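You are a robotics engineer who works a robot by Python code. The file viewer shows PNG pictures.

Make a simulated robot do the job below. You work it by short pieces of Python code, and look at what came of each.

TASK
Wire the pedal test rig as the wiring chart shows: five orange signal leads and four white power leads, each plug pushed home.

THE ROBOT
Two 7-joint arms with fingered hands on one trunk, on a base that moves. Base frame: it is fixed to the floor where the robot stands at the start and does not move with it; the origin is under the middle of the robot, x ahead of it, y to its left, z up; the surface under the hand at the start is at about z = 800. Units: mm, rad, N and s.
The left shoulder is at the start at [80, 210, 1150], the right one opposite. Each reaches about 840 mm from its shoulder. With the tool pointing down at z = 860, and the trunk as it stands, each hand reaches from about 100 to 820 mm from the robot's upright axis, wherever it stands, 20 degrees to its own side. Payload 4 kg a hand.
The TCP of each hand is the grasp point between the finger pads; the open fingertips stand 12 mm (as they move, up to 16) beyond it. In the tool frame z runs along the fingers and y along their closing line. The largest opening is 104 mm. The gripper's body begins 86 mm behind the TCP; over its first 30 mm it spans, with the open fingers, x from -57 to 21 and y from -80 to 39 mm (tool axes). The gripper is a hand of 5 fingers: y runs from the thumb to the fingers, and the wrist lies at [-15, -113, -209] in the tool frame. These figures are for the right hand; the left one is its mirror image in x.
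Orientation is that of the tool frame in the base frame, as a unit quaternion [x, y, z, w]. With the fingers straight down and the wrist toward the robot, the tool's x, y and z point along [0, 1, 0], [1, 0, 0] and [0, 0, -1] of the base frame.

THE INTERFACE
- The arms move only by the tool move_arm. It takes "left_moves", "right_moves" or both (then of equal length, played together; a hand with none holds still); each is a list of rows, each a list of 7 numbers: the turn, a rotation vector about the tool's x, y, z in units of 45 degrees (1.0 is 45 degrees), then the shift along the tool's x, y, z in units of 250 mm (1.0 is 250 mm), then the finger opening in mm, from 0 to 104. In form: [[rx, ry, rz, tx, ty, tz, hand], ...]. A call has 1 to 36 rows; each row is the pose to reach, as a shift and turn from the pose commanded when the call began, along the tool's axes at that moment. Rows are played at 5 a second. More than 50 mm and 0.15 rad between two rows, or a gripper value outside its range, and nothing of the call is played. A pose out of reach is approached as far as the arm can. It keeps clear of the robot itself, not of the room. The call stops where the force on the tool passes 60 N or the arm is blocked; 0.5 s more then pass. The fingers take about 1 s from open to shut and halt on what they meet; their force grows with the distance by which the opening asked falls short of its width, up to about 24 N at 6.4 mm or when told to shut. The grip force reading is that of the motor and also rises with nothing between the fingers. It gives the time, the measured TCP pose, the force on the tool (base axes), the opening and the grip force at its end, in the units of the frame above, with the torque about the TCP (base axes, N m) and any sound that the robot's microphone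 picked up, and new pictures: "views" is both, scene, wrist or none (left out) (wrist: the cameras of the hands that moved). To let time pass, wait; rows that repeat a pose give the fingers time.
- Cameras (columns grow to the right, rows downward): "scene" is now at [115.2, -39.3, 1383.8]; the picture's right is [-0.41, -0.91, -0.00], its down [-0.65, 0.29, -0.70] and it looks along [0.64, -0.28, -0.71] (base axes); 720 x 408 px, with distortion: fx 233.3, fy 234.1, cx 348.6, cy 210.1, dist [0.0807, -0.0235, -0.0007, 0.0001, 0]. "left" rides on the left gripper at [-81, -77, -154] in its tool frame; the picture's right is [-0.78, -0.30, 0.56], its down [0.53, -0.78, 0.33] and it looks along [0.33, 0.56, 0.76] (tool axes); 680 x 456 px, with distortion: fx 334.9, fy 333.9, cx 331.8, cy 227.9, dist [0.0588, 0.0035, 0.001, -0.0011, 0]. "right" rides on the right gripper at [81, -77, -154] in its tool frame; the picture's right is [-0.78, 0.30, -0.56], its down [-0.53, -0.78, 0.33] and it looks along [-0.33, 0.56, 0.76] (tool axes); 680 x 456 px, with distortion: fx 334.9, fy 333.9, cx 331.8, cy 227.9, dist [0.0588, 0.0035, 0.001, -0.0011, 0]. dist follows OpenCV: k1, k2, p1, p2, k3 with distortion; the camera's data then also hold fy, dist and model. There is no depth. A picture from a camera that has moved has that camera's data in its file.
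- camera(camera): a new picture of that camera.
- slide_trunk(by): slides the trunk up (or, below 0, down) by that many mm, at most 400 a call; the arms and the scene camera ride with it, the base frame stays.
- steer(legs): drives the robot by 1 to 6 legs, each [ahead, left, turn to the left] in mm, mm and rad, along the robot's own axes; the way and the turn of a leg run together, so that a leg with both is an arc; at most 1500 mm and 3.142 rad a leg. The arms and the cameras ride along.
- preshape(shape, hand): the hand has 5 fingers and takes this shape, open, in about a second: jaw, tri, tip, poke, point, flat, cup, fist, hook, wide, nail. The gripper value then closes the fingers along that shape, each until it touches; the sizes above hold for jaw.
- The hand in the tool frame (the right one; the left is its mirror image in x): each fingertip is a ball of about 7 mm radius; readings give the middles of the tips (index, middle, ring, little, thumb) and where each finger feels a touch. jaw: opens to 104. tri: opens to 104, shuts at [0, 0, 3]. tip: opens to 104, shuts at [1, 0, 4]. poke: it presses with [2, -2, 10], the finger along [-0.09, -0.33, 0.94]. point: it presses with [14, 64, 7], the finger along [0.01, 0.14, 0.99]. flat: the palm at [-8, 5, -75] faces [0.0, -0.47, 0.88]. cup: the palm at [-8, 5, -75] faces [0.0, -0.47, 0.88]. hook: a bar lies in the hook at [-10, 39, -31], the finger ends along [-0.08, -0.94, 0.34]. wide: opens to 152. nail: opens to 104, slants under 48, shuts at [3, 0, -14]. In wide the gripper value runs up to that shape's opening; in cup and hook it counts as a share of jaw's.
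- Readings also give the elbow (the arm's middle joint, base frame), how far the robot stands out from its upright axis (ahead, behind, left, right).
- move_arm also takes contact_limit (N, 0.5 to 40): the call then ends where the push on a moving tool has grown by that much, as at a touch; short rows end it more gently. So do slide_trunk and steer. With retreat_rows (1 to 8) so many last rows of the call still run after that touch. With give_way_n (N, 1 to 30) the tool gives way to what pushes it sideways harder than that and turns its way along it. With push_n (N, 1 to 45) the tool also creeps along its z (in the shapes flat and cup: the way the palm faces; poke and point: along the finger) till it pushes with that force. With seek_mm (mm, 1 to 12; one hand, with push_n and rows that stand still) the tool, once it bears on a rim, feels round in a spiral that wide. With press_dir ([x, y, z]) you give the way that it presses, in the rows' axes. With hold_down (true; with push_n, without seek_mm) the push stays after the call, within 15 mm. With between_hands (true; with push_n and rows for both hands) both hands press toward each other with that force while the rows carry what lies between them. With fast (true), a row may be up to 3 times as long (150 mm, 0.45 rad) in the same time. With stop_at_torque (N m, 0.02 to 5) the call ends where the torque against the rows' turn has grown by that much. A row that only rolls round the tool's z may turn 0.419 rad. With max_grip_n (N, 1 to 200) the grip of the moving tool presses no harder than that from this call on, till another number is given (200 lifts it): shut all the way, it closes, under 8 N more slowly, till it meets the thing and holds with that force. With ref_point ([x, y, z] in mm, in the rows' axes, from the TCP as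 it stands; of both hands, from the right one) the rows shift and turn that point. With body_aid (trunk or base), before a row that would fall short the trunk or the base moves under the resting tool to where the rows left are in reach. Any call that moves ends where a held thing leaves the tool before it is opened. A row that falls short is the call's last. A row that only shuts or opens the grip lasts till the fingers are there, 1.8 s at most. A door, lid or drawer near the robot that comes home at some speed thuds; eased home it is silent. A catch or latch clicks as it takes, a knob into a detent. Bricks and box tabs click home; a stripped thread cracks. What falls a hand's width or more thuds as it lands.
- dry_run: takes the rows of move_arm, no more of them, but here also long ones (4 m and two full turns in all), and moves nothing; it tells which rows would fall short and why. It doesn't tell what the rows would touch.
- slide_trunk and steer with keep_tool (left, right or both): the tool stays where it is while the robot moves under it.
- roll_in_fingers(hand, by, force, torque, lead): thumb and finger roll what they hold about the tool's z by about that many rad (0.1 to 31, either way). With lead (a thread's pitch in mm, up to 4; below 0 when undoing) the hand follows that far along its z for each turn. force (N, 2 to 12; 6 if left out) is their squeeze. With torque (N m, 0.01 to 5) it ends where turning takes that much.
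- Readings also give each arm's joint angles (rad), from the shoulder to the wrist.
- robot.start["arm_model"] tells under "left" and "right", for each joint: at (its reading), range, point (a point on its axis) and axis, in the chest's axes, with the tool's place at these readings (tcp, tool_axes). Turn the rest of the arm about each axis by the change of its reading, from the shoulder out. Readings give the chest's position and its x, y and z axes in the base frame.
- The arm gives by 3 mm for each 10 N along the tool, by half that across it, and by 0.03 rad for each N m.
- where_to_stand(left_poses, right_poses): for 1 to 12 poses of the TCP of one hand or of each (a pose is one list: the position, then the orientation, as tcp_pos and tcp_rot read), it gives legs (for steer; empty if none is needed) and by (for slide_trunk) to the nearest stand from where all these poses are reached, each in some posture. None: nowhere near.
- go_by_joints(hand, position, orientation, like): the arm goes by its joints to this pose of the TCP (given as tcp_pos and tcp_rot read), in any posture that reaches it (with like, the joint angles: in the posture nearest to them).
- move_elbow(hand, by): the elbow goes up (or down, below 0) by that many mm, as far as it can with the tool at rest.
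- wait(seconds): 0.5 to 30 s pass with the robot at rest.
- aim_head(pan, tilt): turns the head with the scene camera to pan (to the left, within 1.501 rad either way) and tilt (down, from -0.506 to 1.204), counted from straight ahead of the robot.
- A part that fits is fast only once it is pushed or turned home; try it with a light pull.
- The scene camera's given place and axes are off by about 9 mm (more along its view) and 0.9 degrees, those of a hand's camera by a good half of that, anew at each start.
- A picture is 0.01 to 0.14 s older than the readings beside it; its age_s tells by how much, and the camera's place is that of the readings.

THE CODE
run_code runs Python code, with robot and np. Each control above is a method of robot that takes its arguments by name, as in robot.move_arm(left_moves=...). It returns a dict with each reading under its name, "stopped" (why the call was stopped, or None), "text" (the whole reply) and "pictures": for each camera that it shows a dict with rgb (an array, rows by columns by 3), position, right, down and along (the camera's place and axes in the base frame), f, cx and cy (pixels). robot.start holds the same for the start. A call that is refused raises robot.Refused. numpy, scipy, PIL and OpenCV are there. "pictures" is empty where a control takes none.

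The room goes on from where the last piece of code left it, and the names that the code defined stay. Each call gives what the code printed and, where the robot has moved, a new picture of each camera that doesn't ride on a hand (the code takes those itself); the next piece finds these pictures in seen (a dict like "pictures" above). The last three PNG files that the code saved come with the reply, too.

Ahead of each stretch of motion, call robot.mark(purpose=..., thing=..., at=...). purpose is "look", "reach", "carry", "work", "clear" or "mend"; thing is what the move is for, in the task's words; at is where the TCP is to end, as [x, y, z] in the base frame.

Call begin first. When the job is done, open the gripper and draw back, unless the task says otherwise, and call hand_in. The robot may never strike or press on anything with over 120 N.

Request:
begin()

```text
The code runs in /workdir/runs/start0.
t: 0.0
left_tcp_pos: [538.6, -94.8, 1135.7]
left_tcp_rot: [0.706, 0.708, -0.001, -0.001]
left_ft_force: [0.0, 0.3, 0.2]
left_moment: [-0.01, -0.01, -0.01]
left_gripper_width: 103.7
left_finger_force: 0.1
left_shape: jaw
left_fingertips: [[-5.6, 58.2, 3.0], [11.0, 59.5, 4.1], [27.2, 60.2, 0.3], [43.1, 57.3, -19.5], [-0.3, -59.1, 1.5]]
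left_joint angles: [-0.606, 1.435, -0.161, 1.117, -0.248, -2.014, 0.503]
left_elbow: [326.2, 45.2, 1090.8]
right_tcp_pos: [336.8, -409.7, 1046.6]
right_tcp_rot: [0.707, 0.707, 0.0, 0.0]
right_ft_force: [0.0, 0.3, 0.0]
right_moment: [-0.01, 0.01, 0.03]
right_gripper_width: 103.8
right_finger_force: 0.0
right_shape: jaw
right_fingertips: [[6.1, 58.2, 2.8], [-11.3, 59.0, 3.7], [-28.7, 59.2, 0.5], [-43.4, 57.3, -18.5], [0.5, -57.8, 2.7]]
right_joint angles: [1.496, 1.063, -0.553, 2.056, 1.281, -2.012, 0.084]
right_elbow: [87.2, -463.8, 988.0]
trunk travel left (down, up): [-525.0, 315.0]
robot x, y, heading: [0.4, 2.7, -0.0]
stands out: [614.0, 270.0, 298.0, 534.0]
chest position: [2.4, -2.0, 1149.3]
chest axes: [[1.0, 0.0, -0.0022], [0.0, 1.0, 0.0018], [0.0022, -0.0018, 1.0]]
head pan, tilt: [-0.421, 0.794]
at 0 s; pictures: scene
```

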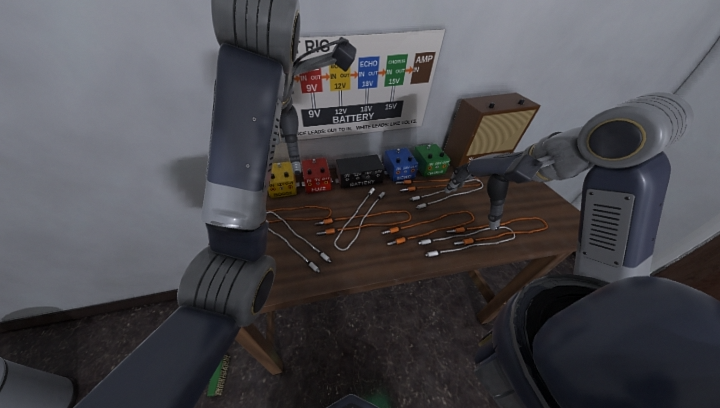

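```python
import numpy as np, cv2, json
from PIL import Image
print({k:(v if k not in('pictures','text') else '...') for k,v in robot.start.items()})
def save(p,name,s=1,crop=None):
    im=p['rgb'] if isinstance(p,dict) else p
    if crop: im=im[crop[1]:crop[3],crop[0]:crop[2]]
    im=cv2.resize(np.ascontiguousarray(im),None,fx=s,fy=s,interpolation=cv2.INTER_CUBIC)
    Image.fromarray(im).save(name)
P={}
for c in ['scene','left','right']:
    r=robot.camera(camera=c)
    p=r['pictures'][c]; P[c]=p
    print({k:v for k,v in p.items() if k!='rgb'})
save(P['scene'],'s.png',2.5)
save(P['left'],'l.png',2)
save(P['right'],'r.png',2)
```

```text
{'stopped': None, 'text': '...', 't': 0.0, 'left_tcp_pos': [538.6, -94.8, 1135.7], 'left_tcp_rot': [0.706, 0.708, -0.001, -0.001], 'left_ft_force': [0.0, 0.3, 0.2], 'left_moment': [-0.01, -0.01, -0.01], 'left_gripper_width': 103.7, 'left_finger_force': 0.1, 'left_shape': 'jaw', 'left_fingertips': [[-5.6, 58.2, 3.0], [11.0, 59.5, 4.1], [27.2, 60.2, 0.3], [43.1, 57.3, -19.5], [-0.3, -59.1, 1.5]], 'left_joint angles': [-0.606, 1.435, -0.161, 1.117, -0.248, -2.014, 0.503], 'left_elbow': [326.2, 45.2, 1090.8], 'right_tcp_pos': [336.8, -409.7, 1046.6], 'right_tcp_rot': [0.707, 0.707, 0.0, 0.0], 'right_ft_force': [0.0, 0.3, 0.0], 'right_moment': [-0.01, 0.01, 0.03], 'right_gripper_width': 103.8, 'right_finger_force': 0.0, 'right_shape': 'jaw', 'right_fingertips': [[6.1, 58.2, 2.8], [-11.3, 59.0, 3.7], [-28.7, 59.2, 0.5], [-43.4, 57.3, -18.5], [0.5, -57.8, 2.7]], 'right_joint angles': [1.496, 1.063, -0.553, 2.056, 1.281, -2.012, 0.084], 'right_elbow': [87.2, -463.8, 988.0], 'trunk travel left (down, up)': [-525.0, 315.0], 'robot x, y, heading': [0.4, 2.7, -0.0], 'stands out': [614.0, 270.0, 298.0, 534.0], 'chest position': [2.4, -2.0, 1149.3],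 'chest axes': [[1.0, 0.0, -0.0022], [0.0, 1.0, 0.0018], [0.0022, -0.0018, 1.0]], 'head pan, tilt': [-0.421, 0.794], 'pictures': '...', 'arm_model': {'left': {'at': [-0.60545, 1.43518, -0.16144, 1.11614, -0.24836, -2.01376, 0.50213], 'range': [[-1.8675, 1.8675], [-1.15192, 2.16421], [-2.56563, 2.56563], [0.03491, 2.56563], [-2.86234, 2.86234], [-2.00713, 2.00713], [-3.00197, 3.00197]], 'point': [[77.3, 212.2, 69.9], [77.5, 212.1, -0.1], [150.8, 161.3, -12.0], [321.6, 47.0, -59.4], [342.9, 13.8, 30.4], [418.9, -74.6, 197.8], [461.1, -74.7, 142.0]], 'axis': [[-0.0022, 0.0018, 1.0], [-0.5691, -0.8222, 0.0003], [-0.815, 0.5641, 0.1324], [-0.5793, -0.7995, -0.159], [-0.3724, 0.4331, -0.8208], [-0.3833, -0.8773, -0.2889], [-0.6041, 0.0014, 0.7969]], 'slides': [False, False, False, False, False, False, False], 'tcp': [532.9, -90.0, -11.1], 'tool_axes': [[-0.0002, 1.0, -0.002], [1.0, 0.0002, 0.0028], [0.0028, -0.002, -1.0]]}, 'right': {'at': [1.49522, 1.06343, -0.55414, 2.056, 1.2809, -2.01289, 0.08447], 'range': [[-1.8675, 1.8675], [-1.15192, 2.16421], [-2.56563, 2.56563], [0.03491, 2.56563], [-2.86234, 2.86234], [-2.00713, 2.00713], [-3.00197, 3.00197]], 'point': [[77.3, -207.7, 70.7], [77.5, -207.9, 0.7], [83.5, -286.4, -42.9], [86.5, -462.2, -159.5], [124.2, -435.7, -72.9], [217.8, -419.7, 107.6], [260.1, -419.8, 51.9]], 'axis': [[0.0022, -0.0018, -1.0], [-0.9971, -0.0754, -0.0021], [0.067, -0.8725, -0.4841], [-0.8297, -0.3182, 0.4586], [0.459, 0.0788, 0.885], [0.0672, -0.9963, 0.0538], [0.6044, -0.0023, -0.7967]], 'slides': [False, False, False, False, False, False, False], 'tcp': [332.0, -405.3, -101.3], 'tool_axes': [[0.0, 1.0, -0.0028], [1.0, 0.0, 0.0032], [0.0032, -0.0028, -1.0]]}}}
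{'position': array([ 115.2,  -39.3, 1383.8]), 'right': array([-4.08e-01, -9.13e-01, -8.00e-04]), 'down': array([-0.6526,  0.2922, -0.6991]), 'along': array([ 0.6385, -0.2847, -0.715 ]), 'f': 233.3, 'cx': 348.6, 'cy': 210.1, 'fy': 234.1, 'dist': array([ 0.0807, -0.0235, -0.0007,  0.0001,  0.    ]), 'model': 'radial', 'age_s': 0.085}
{'position': array([ 462.2, -174.8, 1289.3]), 'right': array([-0.2963, -0.7753, -0.5577]), 'down': array([-0.7774,  0.5351, -0.3308]), 'along': array([ 0.5549,  0.3355, -0.7613]), 'f': 334.9, 'cx': 331.8, 'cy': 227.9, 'fy': 333.9, 'dist': array([ 0.0588,  0.0035,  0.001 , -0.0011,  0.    ]), 'model': 'radial', 'age_s': 0.083}
{'position': array([ 259.5, -329.2, 1198.9]), 'right': array([ 0.2969, -0.7765,  0.5558]), 'down': array([-0.7771, -0.5347, -0.3319]), 'along': array([ 0.5549, -0.3333, -0.7622]), 'f': 334.9, 'cx': 331.8, 'cy': 227.9, 'fy': 333.9, 'dist': array([ 0.0588,  0.0035,  0.001 , -0.0011,  0.    ]), 'model': 'radial', 'age_s': 0.097}
at 0 s; pictures: s.png, l.png, r.png
```

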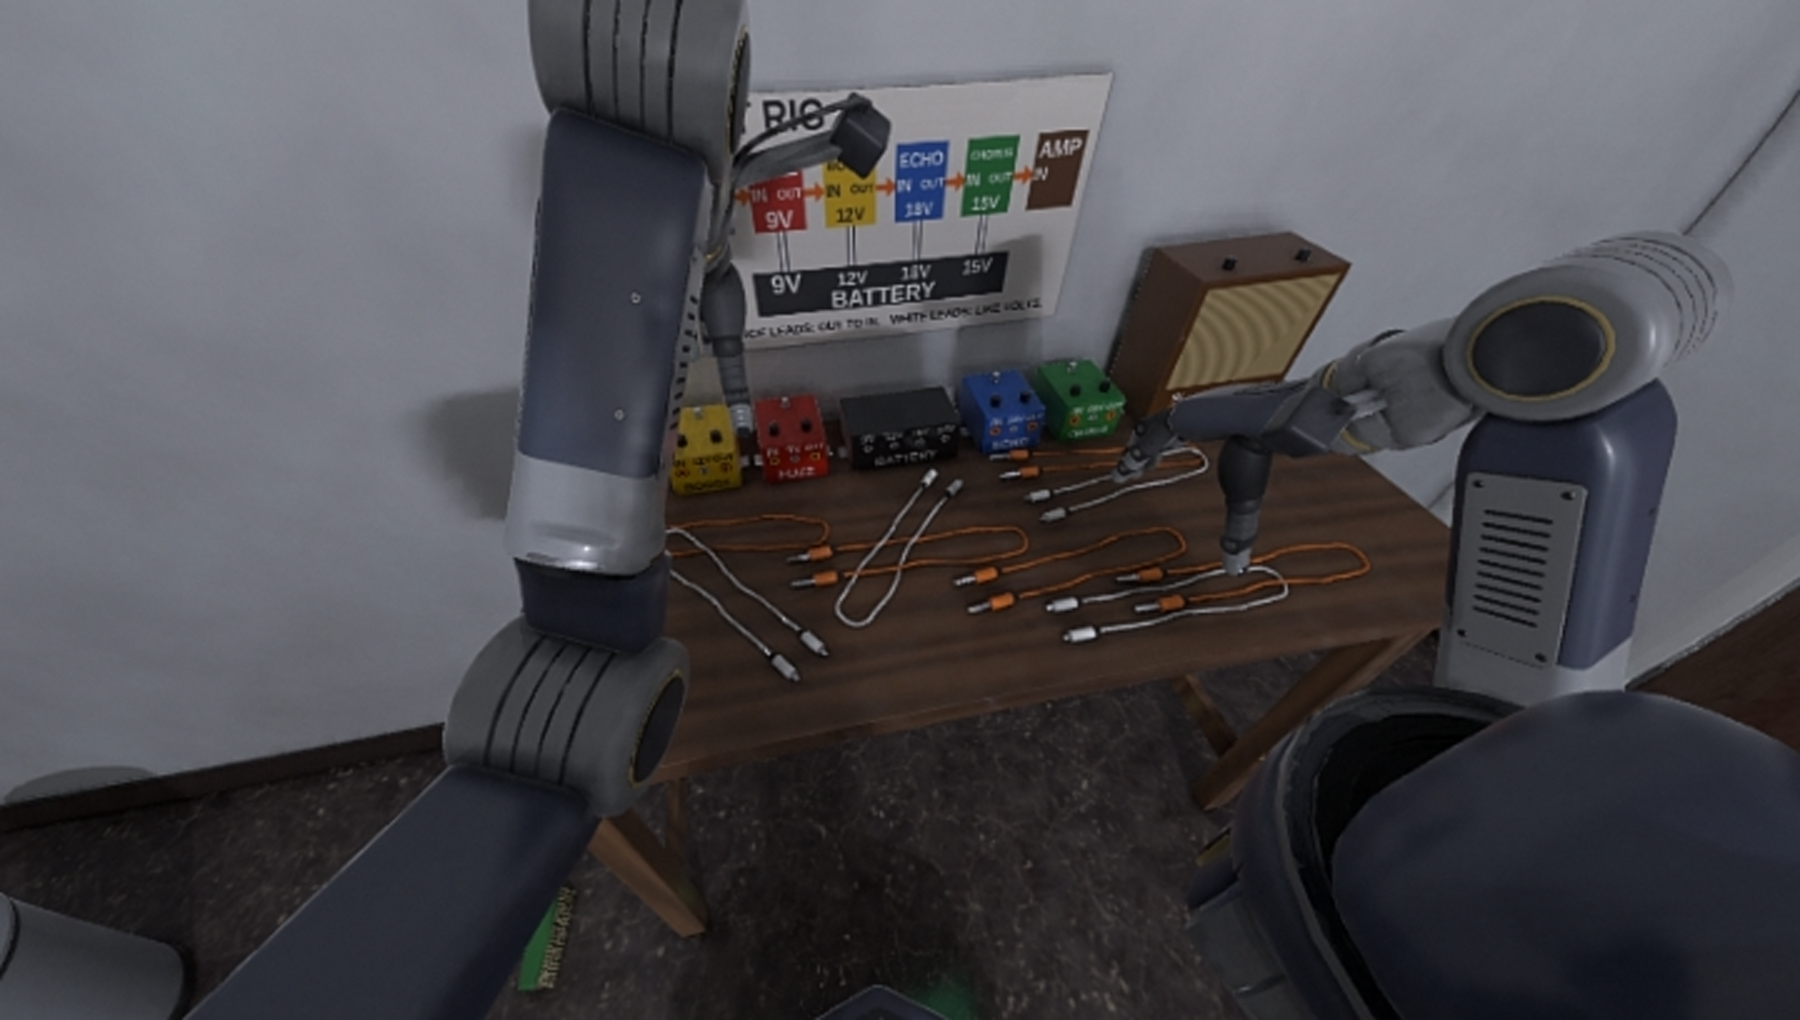

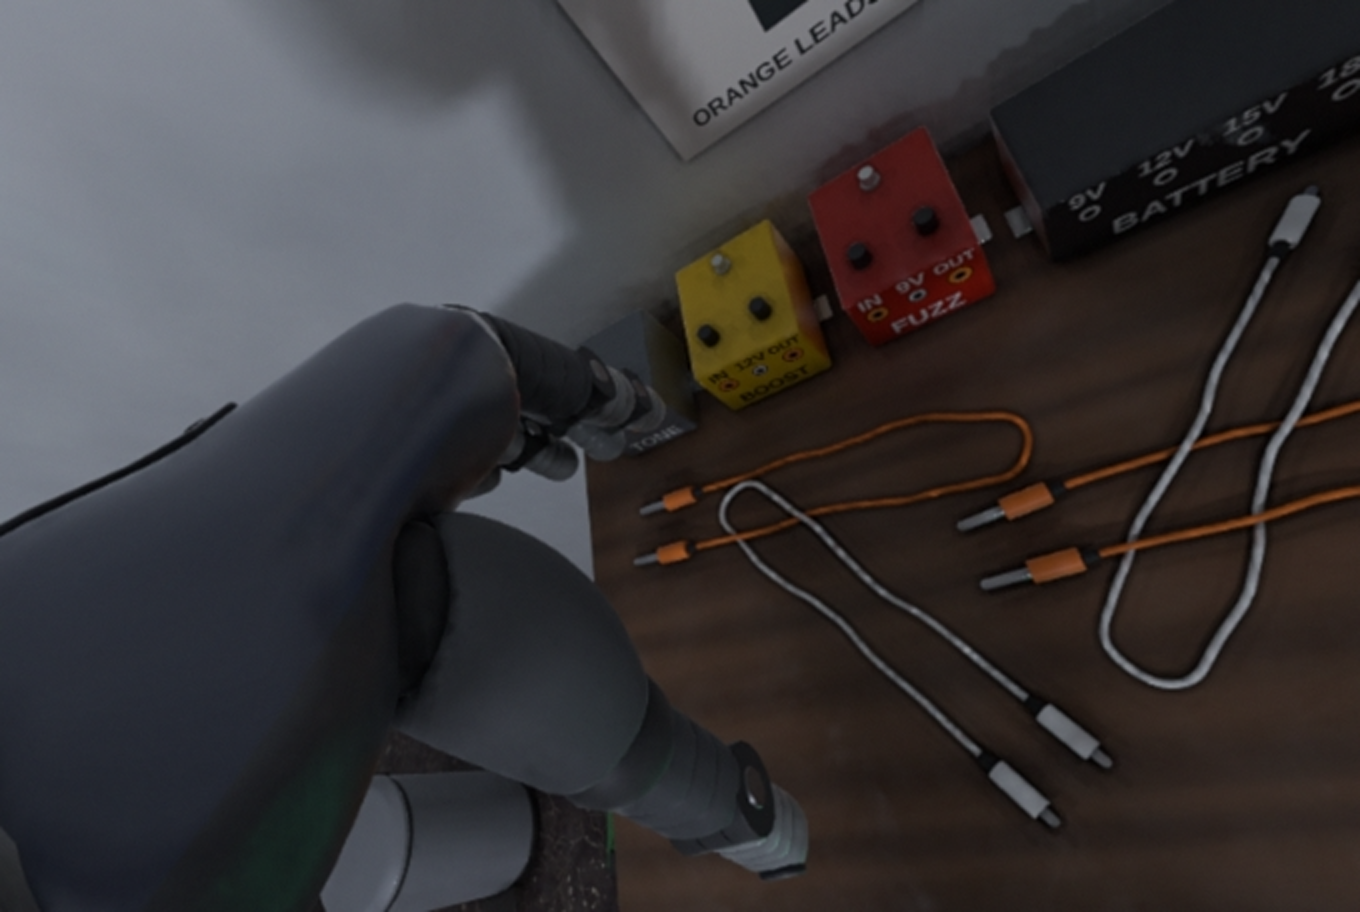

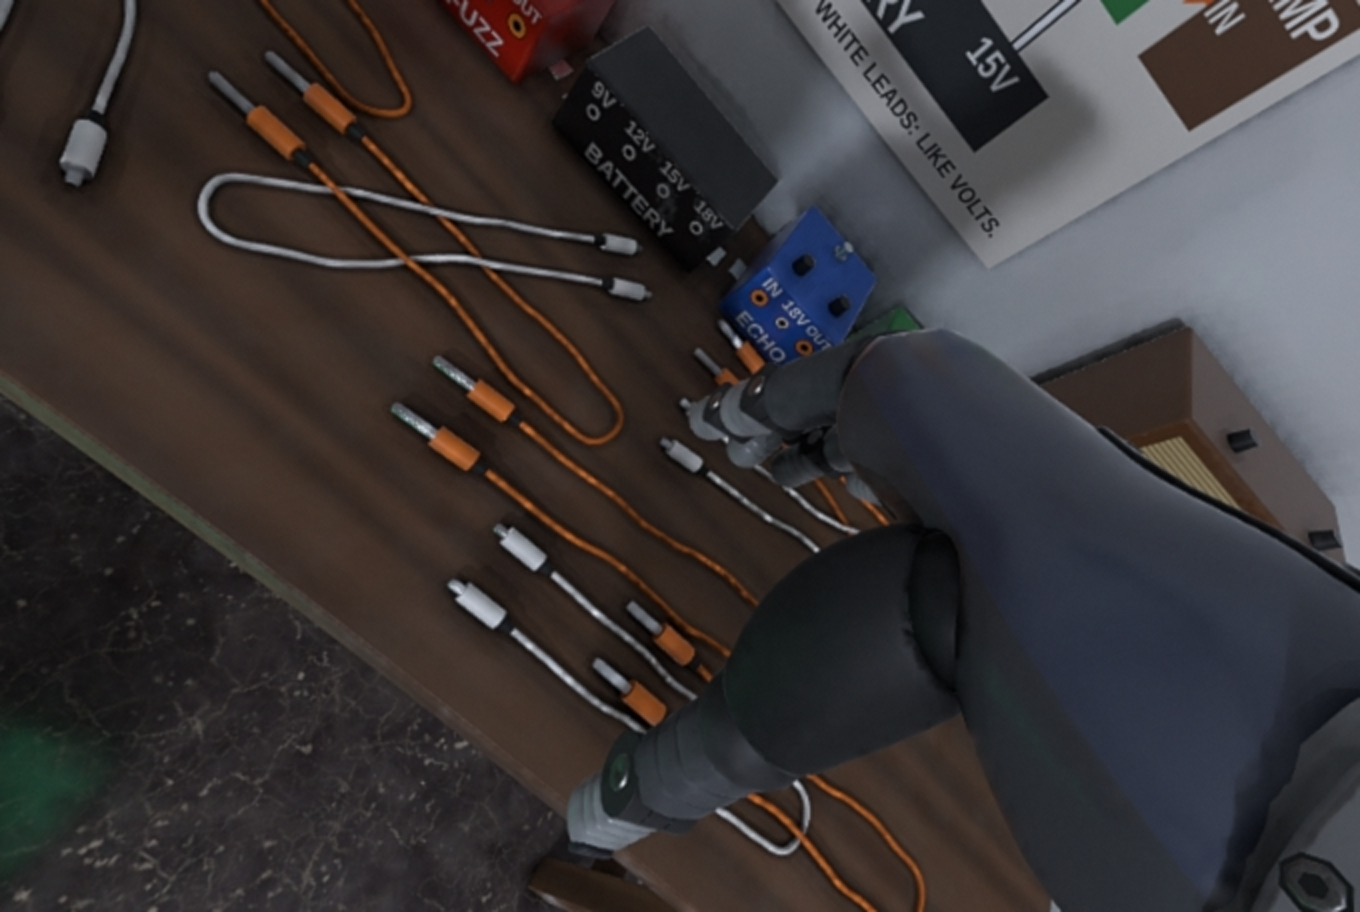

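```python
from scipy.spatial.transform import Rotation as Rot
from scipy.optimize import least_squares
def camK(p): return np.array([[p['f'],0,p['cx']],[0,p['fy'],p['cy']],[0,0,1.]])
def camR(p):
    R=np.array([p['right'],p['down'],p['along']],float)
    u,s,vt=np.linalg.svd(R); return u@vt
def proj(p,X):
    X=np.asarray(X,float); sh=X.shape[:-1]
    Xc=(X.reshape(-1,3)-p['position'])@camR(p).T
    z=np.maximum(Xc[:,2],1e-3)
    x=Xc[:,0]/z;y=Xc[:,1]/z
    k1,k2,p1,p2,k3=p['dist']; r2=x*x+y*y
    f=1+k1*r2+k2*r2**2+k3*r2**3
    xd=x*f+2*p1*x*y+p2*(r2+2*x*x); yd=y*f+p1*(r2+2*y*y)+2*p2*x*y
    uv=np.stack([p['f']*xd+p['cx'],p['fy']*yd+p['cy']],-1)
    uv[(Xc[:,2]<1)|(r2>4.5)]=-1e4
    return uv.reshape(sh+(2,))
def ray(p,uv):
    n=cv2.undistortPointsIter(np.array(uv,float).reshape(1,1,2),camK(p),np.array(p['dist'],float),None,None,(3,50,1e-9)).ravel()
    d=camR(p).T@np.array([n[0],n[1],1]); return d/np.linalg.norm(d)
def onz(p,uv,z):
    d=ray(p,uv); return p['position']+d*(z-p['position'][2])/d[2]
def tri(obs):
    A=np.zeros((3,3));b=np.zeros(3)
    for p,uv in obs:
        d=ray(p,uv);M=np.eye(3)-np.outer(d,d);A+=M;b+=M@p['position']
    X=np.linalg.solve(A,b)
    return X,[float(np.linalg.norm(np.cross(X-p['position'],ray(p,uv)))) for p,uv in obs]
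def topview(p,z,xr,yr,s=1.5,grid=50):
    xs=xr[1]-np.arange(int((xr[1]-xr[0])*s))/s; ys=yr[1]-np.arange(int((yr[1]-yr[0])*s))/s
    X,Y=np.meshgrid(xs,ys,indexing='ij')
    uv=proj(p,np.stack([X,Y,np.full_like(X,z)],-1)).astype(np.float32)
    im=cv2.remap(p['rgb'],uv[...,0],uv[...,1],cv2.INTER_CUBIC)
    im=(255*(im/255.)**0.7).astype(np.uint8)
    if grid:
        for x in range(int(np.ceil(xr[0]/grid))*grid,int(xr[1]),grid):
            r=int((xr[1]-x)*s); cv2.putText(im,str(x),(0,r),0,0.4,(255,255,0),1)
            for y in range(int(np.ceil(yr[0]/grid))*grid,int(yr[1]),grid):
                c=int((yr[1]-y)*s); cv2.drawMarker(im,(c,r),(0,255,255),0,5,1)
        for y in range(int(np.ceil(yr[0]/grid))*grid,int(yr[1]),grid):
            c=int((yr[1]-y)*s); cv2.putText(im,str(y),(c-12,10),0,0.4,(255,255,0),1)
    return im
np.set_printoptions(precision=1,suppress=True)
for c in P:
    Image.fromarray(topview(P[c],805,(200,950),(-900,350),1.3)).save('t_'+c+'.png')
# features
F={'bat9':dict(left=(1089/2,213/2),right=(593/2,113/2),scene=(868/2.5,447/2.5)),
'bat12':dict(left=(1165/2,177/2),right=(629/2,153/2)),
'bat15':dict(left=(1252/2,135/2),right=(663/2,190/2)),
'bat18':dict(left=(1346/2,92/2),right=(697/2,228/2)),
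'fuzzout':dict(left=(961/2,274/2),right=(517/2,26/2),scene=(816/2.5,456/2.5)),
'otip1':dict(left=(960/2,527/2),right=(269/2,55/2),scene=(789/2.5,561/2.5)),
'otip2':dict(left=(983/2,584/2),right=(212/2,75/2),scene=(792/2.5,584/2.5)),
'wtip':dict(left=(1110/2,764/2),right=(74/2,182/2),scene=(828/2.5,654/2.5)),
'echoin':dict(right=(759/2,298/2),scene=(995/2.5,431/2.5)),
}
for k,v in F.items():
    print(k,tri([(P[c],np.array(uv)-0.25) for c,uv in v.items()]))
```

```text
bat9 (array([ 752.3, -319.7,  845.7]), [4.250454435084284, 2.579616773354168, 5.018022091351057])
bat12 (array([ 737.8, -358.7,  854.6]), [1.2896822549968705, 1.289682254996875])
bat15 (array([ 727.2, -396. ,  857.7]), [1.9298750927109536, 1.9298750927108974])
bat18 (array([ 719.8, -434.5,  856.1]), [0.9275104351850516, 0.927510435185083])
fuzzout (array([ 769. , -242.2,  844.3]), [4.406353723263558, 4.29984266420119, 6.385800374779556])
otip1 (array([ 622.3, -147.3,  807.3]), [3.1638477202422095, 5.258937362619951, 5.5041392538822365])
otip2 (array([ 582.8, -139. ,  807.1]), [3.8337262747990257, 4.390276653295668, 4.7702127147746625])
wtip (array([ 470.9, -143.6,  807.1]), [3.127661803930636, 5.843552074214945, 5.316085295861339])
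echoin (array([ 710.5, -511.9,  844.1]), [4.141869750456563, 4.141869750456451])
at 0 s; pictures: t_scene.png, t_left.png, t_right.png
```

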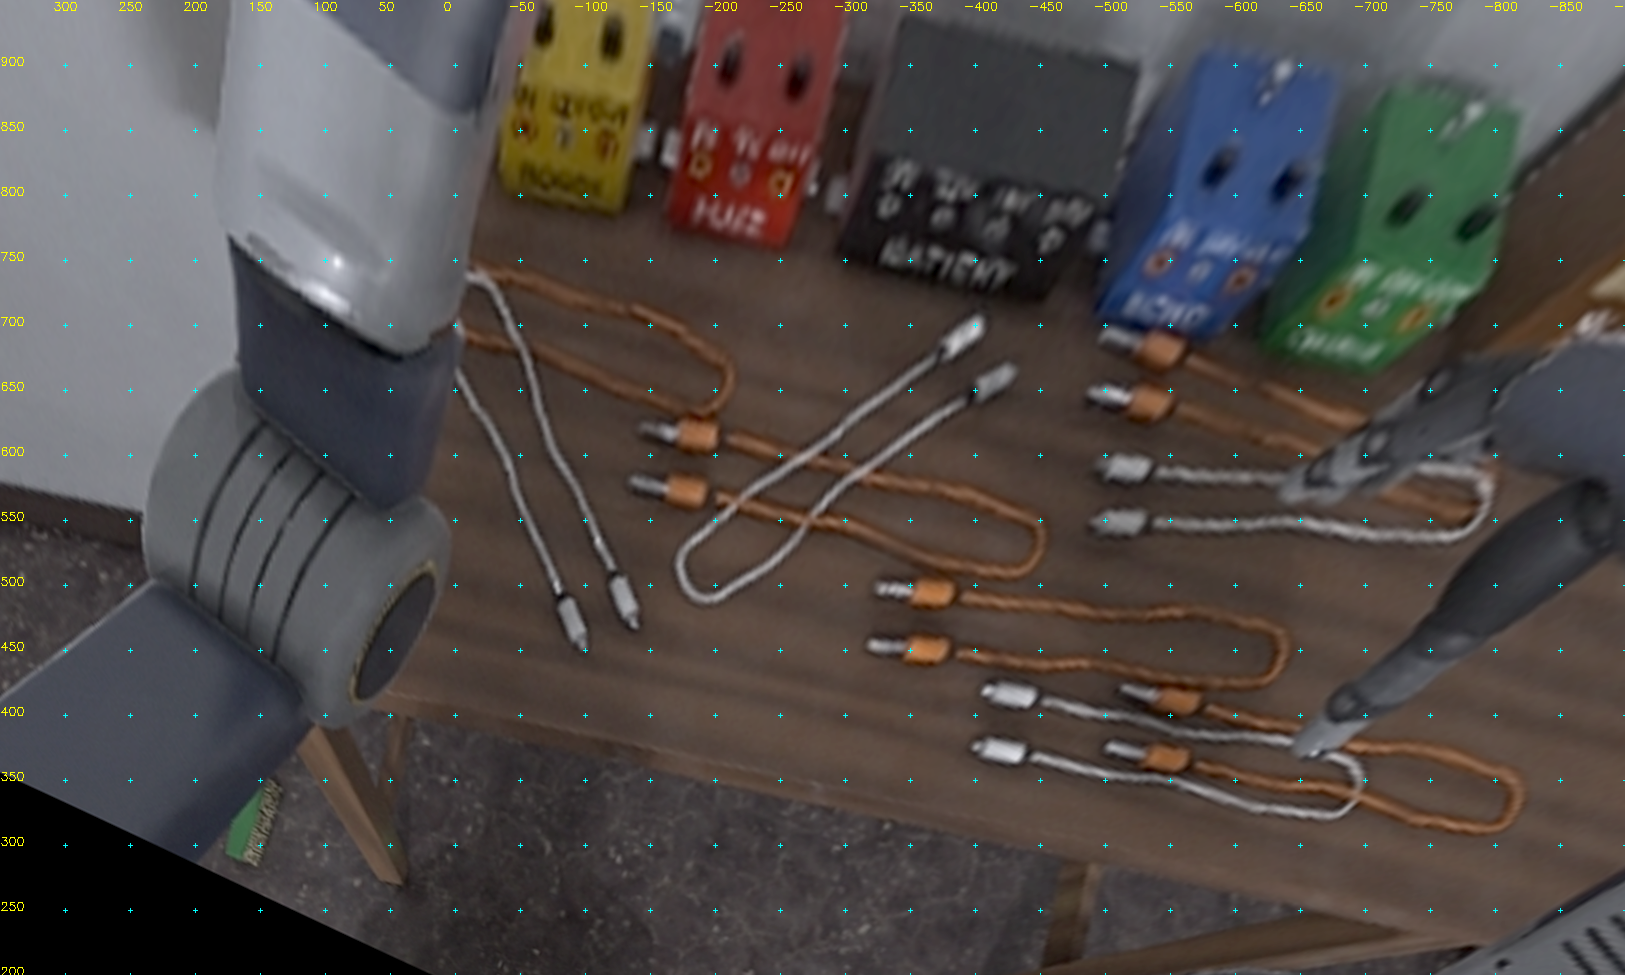

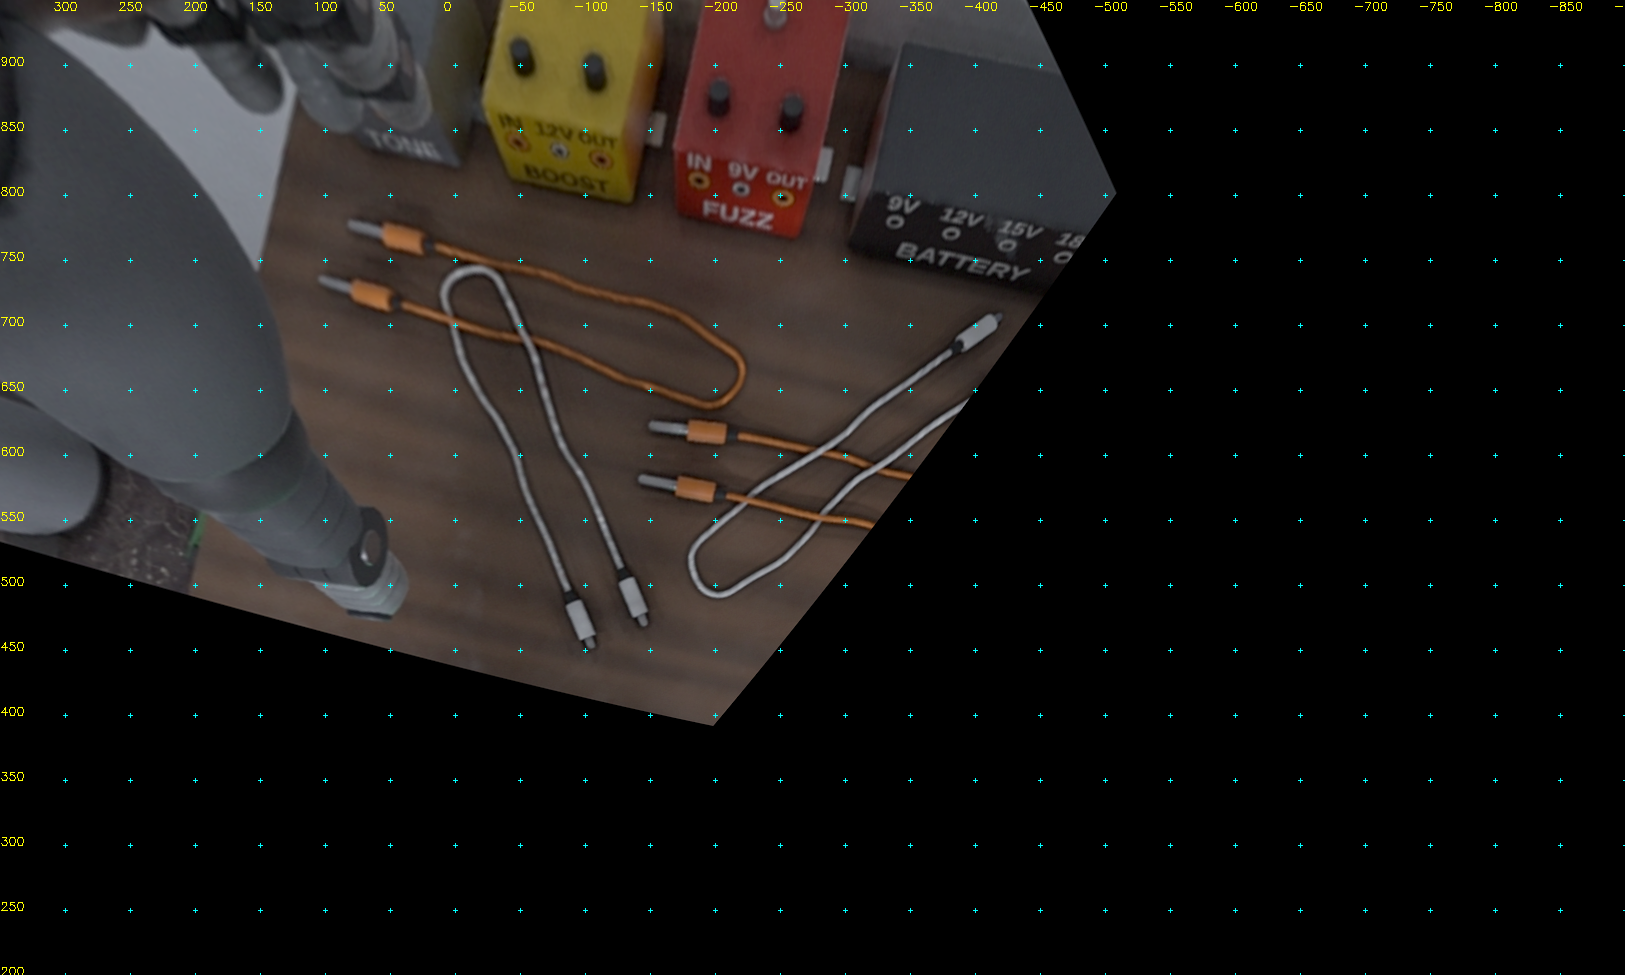

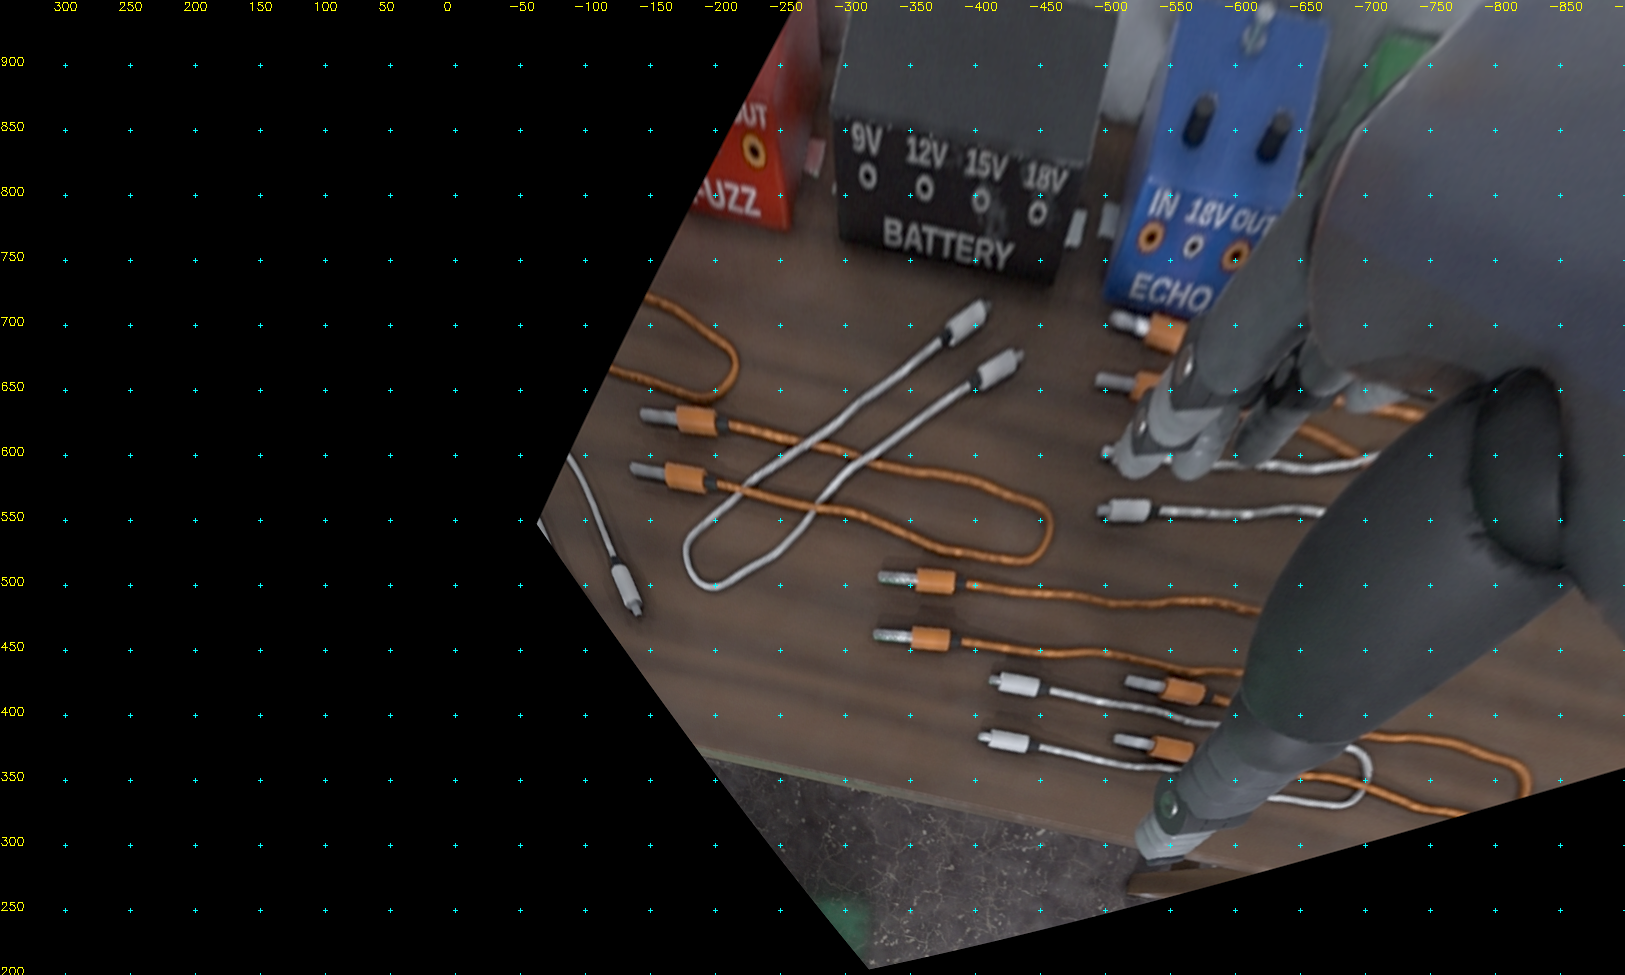

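```python
robot.mark(purpose="reach",thing="plugs of the leads",at=[336.8,-409.7,1046.6])
r=robot.preshape(shape='tip',hand='right')
print(r['text'])
r=robot.camera(camera='right'); save(r['pictures']['right'],'r.png',2)
r=robot.camera(camera='scene'); save(r['pictures']['scene'],'s.png',5,(400,100,640,260))
```

```text
t: 0.9
left_tcp_pos: [538.4, -93.8, 1135.2]
left_tcp_rot: [0.706, 0.708, 0.0, -0.002]
left_ft_force: [-0.2, -0.6, 0.4]
left_moment: [0.04, 0.0, 0.02]
left_gripper_width: 103.7
left_finger_force: 0.0
left_shape: jaw
left_fingertips: [[-5.6, 58.2, 3.0], [11.0, 59.5, 4.1], [27.2, 60.2, 0.3], [43.1, 57.3, -19.5], [-0.3, -59.1, 1.5]]
left_joint angles: [-0.606, 1.436, -0.161, 1.115, -0.248, -2.016, 0.501]
left_elbow: [326.2, 45.2, 1090.8]
right_tcp_pos: [336.5, -409.8, 1046.8]
right_tcp_rot: [0.707, 0.707, 0.0, -0.001]
right_ft_force: [-0.3, -0.1, 0.3]
right_moment: [0.02, 0.01, 0.0]
right_gripper_width: 103.1
right_finger_force: 0.1
right_shape: tip
right_fingertips: [[0.6, 57.7, 3.1], [-8.9, -2.9, -43.3], [-25.2, -7.7, -49.4], [-37.5, -7.9, -55.9], [0.5, -57.8, 2.7]]
right_joint angles: [1.496, 1.065, -0.553, 2.054, 1.283, -2.014, 0.086]
right_elbow: [89.4, -463.3, 990.1]
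trunk travel left (down, up): [-525.0, 315.0]
robot x, y, heading: [0.4, 2.7, -0.0]
stands out: [614.0, 270.0, 298.0, 535.0]
chest position: [2.4, -2.0, 1149.3]
chest axes: [[1.0, 0.0, -0.0021], [0.0, 1.0, 0.0018], [0.0021, -0.0018, 1.0]]
head pan, tilt: [-0.421, 0.794]
at 1 s; pictures: scene, r.png, s.png
```

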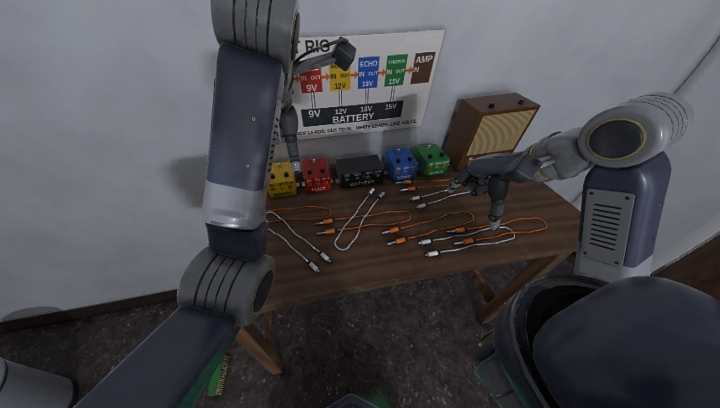

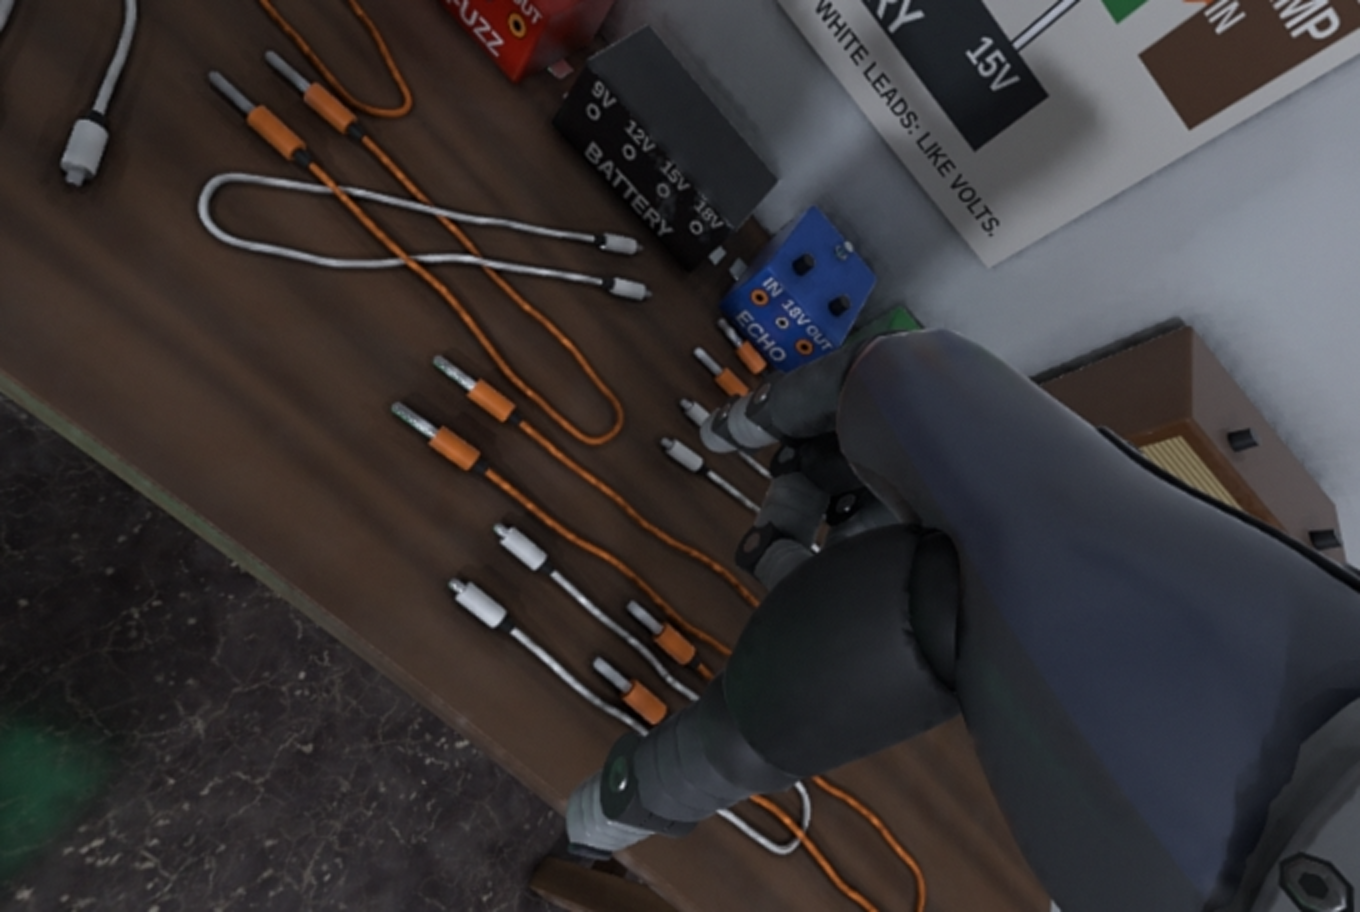

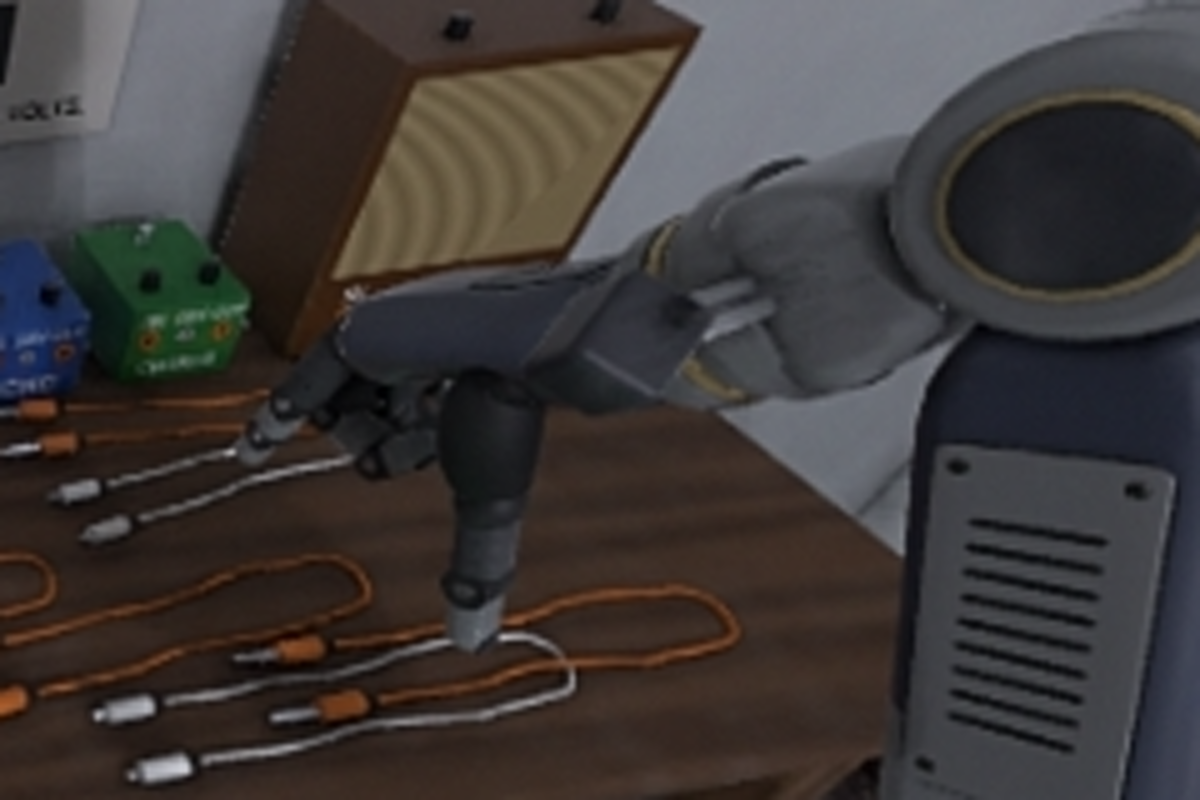

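```python
AM=robot.start['arm_model']
def fk(h,q):
    m=AM[h]; R=np.eye(3); t=np.zeros(3); pts=[];axs=[]
    for i in range(7):
        a=np.array(m['axis'][i]);a/=np.linalg.norm(a);p=np.array(m['point'][i])
        pts.append(R@p+t);axs.append(R@a)
        Ri=Rot.from_rotvec(a*(q[i]-m['at'][i])).as_matrix()
        t=R@(p-Ri@p)+t; R=R@Ri
    return R@np.array(m['tcp'])+t, R@np.array(m['tool_axes']).T, np.array(pts), np.array(axs)
def ik(h,p,R,q0,it=60,w=0.02):
    q=np.array(q0,float); rg=np.array(AM[h]['range']); mid=rg.mean(1); half=(rg[:,1]-rg[:,0])/2
    for k in range(it):
        pp,RR,pts,axs=fk(h,q)
        e=np.r_[(p-pp)/300,Rot.from_matrix(R@RR.T).as_rotvec()]
        J=np.r_[np.cross(axs,pp-pts).T/300,axs.T]
        Ji=J.T@np.linalg.inv(J@J.T+1e-3*np.eye(6))
        g=-((q-mid)/half)**3/half
        dq=Ji@e+(np.eye(7)-Ji@J)@g*0.3
        dq*=min(1,0.3/np.abs(dq).max())
        q=np.clip(q+dq,rg[:,0],rg[:,1])
    pp,RR,pts,axs=fk(h,q)
    return q,np.linalg.norm(p-pp),np.linalg.norm(Rot.from_matrix(R@RR.T).as_rotvec()),pts
def toolR(h,phi,lean,roll=0,idx=True):
    """phi: heading of pin (deg), lean back (deg), roll about the pin axis; idx: index side forward"""
    f=np.array([np.cos(np.radians(phi)),np.sin(np.radians(phi)),0]); d=np.array([0,0,-1.])
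    a=np.radians(lean)
    z=np.cos(a)*d+np.sin(a)*f; xf=np.cos(a)*f-np.sin(a)*d
    s=(1 if h=='right' else -1)*(1 if idx else -1)
    x=s*xf; y=np.cross(z,x)
    return Rot.from_rotvec(f*np.radians(roll)).as_matrix()@np.array([x,y,z]).T
np.set_printoptions(precision=2,suppress=True)
# robot frame aligned with the table
for h,idx in [('right',True),('left',False),('right',False),('left',True)]:
  print(h,idx)
  for cz in (1150,1280):
    for (u,v) in [(650,200),(650,0),(650,-200),(650,-400)]:
        vv=v if h=='right' else -v
        out=[]
        for roll in (-25,0,25):
            q0=[0.5,0.9,0,1.2,0,-1,0]
            best=None
            for j7 in (-1.5,0,1.5):
                q0[6]=j7
                q,e,er,pts=ik(h,np.array([u,vv,848-cz]),toolR(h,0,25,roll,idx),q0,40)
                rg=np.array(AM[h]['range']); mg=np.minimum(q-rg[:,0],rg[:,1]-q).min()
                sc=(e>2 or er>0.02,-mg)
                if best is None or sc<best[0]: best=(sc,q,e,mg)
            out.append('%s m%.2f'%('X' if best[0][0] else 'ok',best[3]))
            if roll==0: qq=best[1]
        print('  ',cz,u,vv,out,qq)
```

```text
right True
   1150 650 200 ['X m0.00', 'X m0.00', 'X m0.00'] [-0.72  1.84  0.26  0.03 -0.98 -1.42  2.93]
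   1150 650 0 ['X m0.00', 'ok m0.34', 'ok m0.56'] [-0.68  1.19  0.42  0.38 -1.15 -1.56  2.26]
   1150 650 -200 ['ok m0.54', 'ok m0.62', 'ok m0.59'] [-0.58  0.89  0.68  1.04 -1.18 -1.39  1.7 ]
   1150 650 -400 ['ok m0.92', 'ok m0.84', 'ok m0.66'] [-0.2   0.88  0.73  1.09 -1.   -1.17  1.31]
   1280 650 200 ['X m0.00', 'X m0.00', 'X m0.00'] [-0.74  1.7   0.21  0.03 -1.02 -1.27  3.  ]
   1280 650 0 ['X m0.00', 'X m0.00', 'ok m0.49'] [-0.58  1.22  0.24  0.03 -1.03 -1.3   2.62]
   1280 650 -200 ['ok m0.11', 'ok m0.70', 'ok m0.85'] [-0.46  0.77  0.54  0.73 -1.12 -1.2   2.03]
   1280 650 -400 ['ok m0.52', 'ok m0.76', 'ok m0.70'] [-0.1   0.75  0.64  0.79 -1.02 -0.92  1.62]
left False
   1150 650 -200 ['ok m0.45', 'ok m0.22', 'X m0.00'] [-0.48  1.27 -0.49  0.26  0.89 -0.84 -1.29]
   1150 650 0 ['ok m0.83', 'ok m0.87', 'ok m0.70'] [ 0.1   0.98 -0.68  0.93  1.02 -1.14 -1.34]
   1150 650 200 ['ok m0.62', 'ok m0.66', 'ok m0.62'] [ 0.5   0.99 -0.69  0.93  1.22 -1.34 -1.69]
   1150 650 400 ['X m0.00', 'ok m0.20', 'ok m0.59'] [ 0.59  1.28 -0.39  0.24  1.14 -1.51 -2.27]
   1280 650 -200 ['X m0.00', 'X m0.00', 'X m0.00'] [-0.55  1.29 -0.04  0.03  0.82 -0.52 -1.75]
   1280 650 0 ['ok m0.33', 'ok m0.58', 'ok m0.46'] [-0.11  0.83 -0.27  0.62  0.84 -0.96 -1.71]
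   1280 650 200 ['X m0.00', 'ok m0.58', 'ok m0.75'] [ 0.38  0.87 -0.56  0.61  1.17 -1.15 -2.01]
   1280 650 400 ['X m0.00', 'X m0.00', 'ok m0.40'] [ 0.55  1.3  -0.    0.03  0.81 -1.26 -2.58]
right False
   1150 650 200 ['X m0.00', 'ok m0.26', 'ok m0.46'] [-0.46  1.26 -0.5   0.3   0.89 -0.86 -1.28]
   1150 650 0 ['ok m0.70', 'ok m0.86', 'ok m0.84'] [ 0.11  0.98 -0.68  0.94  1.02 -1.14 -1.34]
   1150 650 -200 ['ok m0.62', 'ok m0.66', 'ok m0.61'] [ 0.5   0.99 -0.69  0.92  1.22 -1.34 -1.69]
   1150 650 -400 ['ok m0.59', 'ok m0.16', 'X m0.00'] [ 0.59  1.29 -0.37  0.2   1.12 -1.51 -2.29]
   1280 650 200 ['X m0.00', 'X m0.00', 'X m0.01'] [-0.54  1.28 -0.05  0.03  0.82 -0.53 -1.74]
   1280 650 0 ['ok m0.47', 'ok m0.59', 'ok m0.33'] [ 0.    0.86 -0.59  0.62  1.07 -0.9  -1.66]
   1280 650 -200 ['ok m0.75', 'ok m0.57', 'X m0.00'] [ 0.38  0.87 -0.55  0.6   1.17 -1.15 -2.02]
   1280 650 -400 ['ok m0.38', 'X m0.00', 'X m0.00'] [ 0.55  1.31  0.    0.03  0.81 -1.25 -2.6 ]
left True
   1150 650 -200 ['X m0.00', 'X m0.00', 'X m0.00'] [-0.72  1.85  0.26  0.03 -0.98 -1.42  2.93]
   1150 650 0 ['ok m0.56', 'ok m0.31', 'X m0.00'] [-0.67  1.2   0.4   0.35 -1.14 -1.56  2.28]
   1150 650 200 ['ok m0.59', 'ok m0.61', 'ok m0.53'] [-0.58  0.9   0.67  1.04 -1.18 -1.39  1.71]
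   1150 650 400 ['ok m0.66', 'ok m0.84', 'ok m0.91'] [-0.21  0.88  0.73  1.1  -1.   -1.17  1.31]
   1280 650 -200 ['X m0.00', 'X m0.00', 'X m0.00'] [-0.74  1.71  0.21  0.03 -1.03 -1.27  3.  ]
   1280 650 0 ['ok m0.48', 'X m0.00', 'X m0.00'] [-0.59  1.23  0.23  0.03 -1.04 -1.31  2.63]
   1280 650 200 ['ok m0.85', 'ok m0.69', 'ok m0.08'] [-0.47  0.77  0.54  0.73 -1.12 -1.2   2.03]
   1280 650 400 ['ok m0.72', 'ok m0.76', 'ok m0.53'] [-0.11  0.75  0.64  0.8  -1.03 -0.93  1.62]
at 1 s; pictures: none, as the robot has not moved
```

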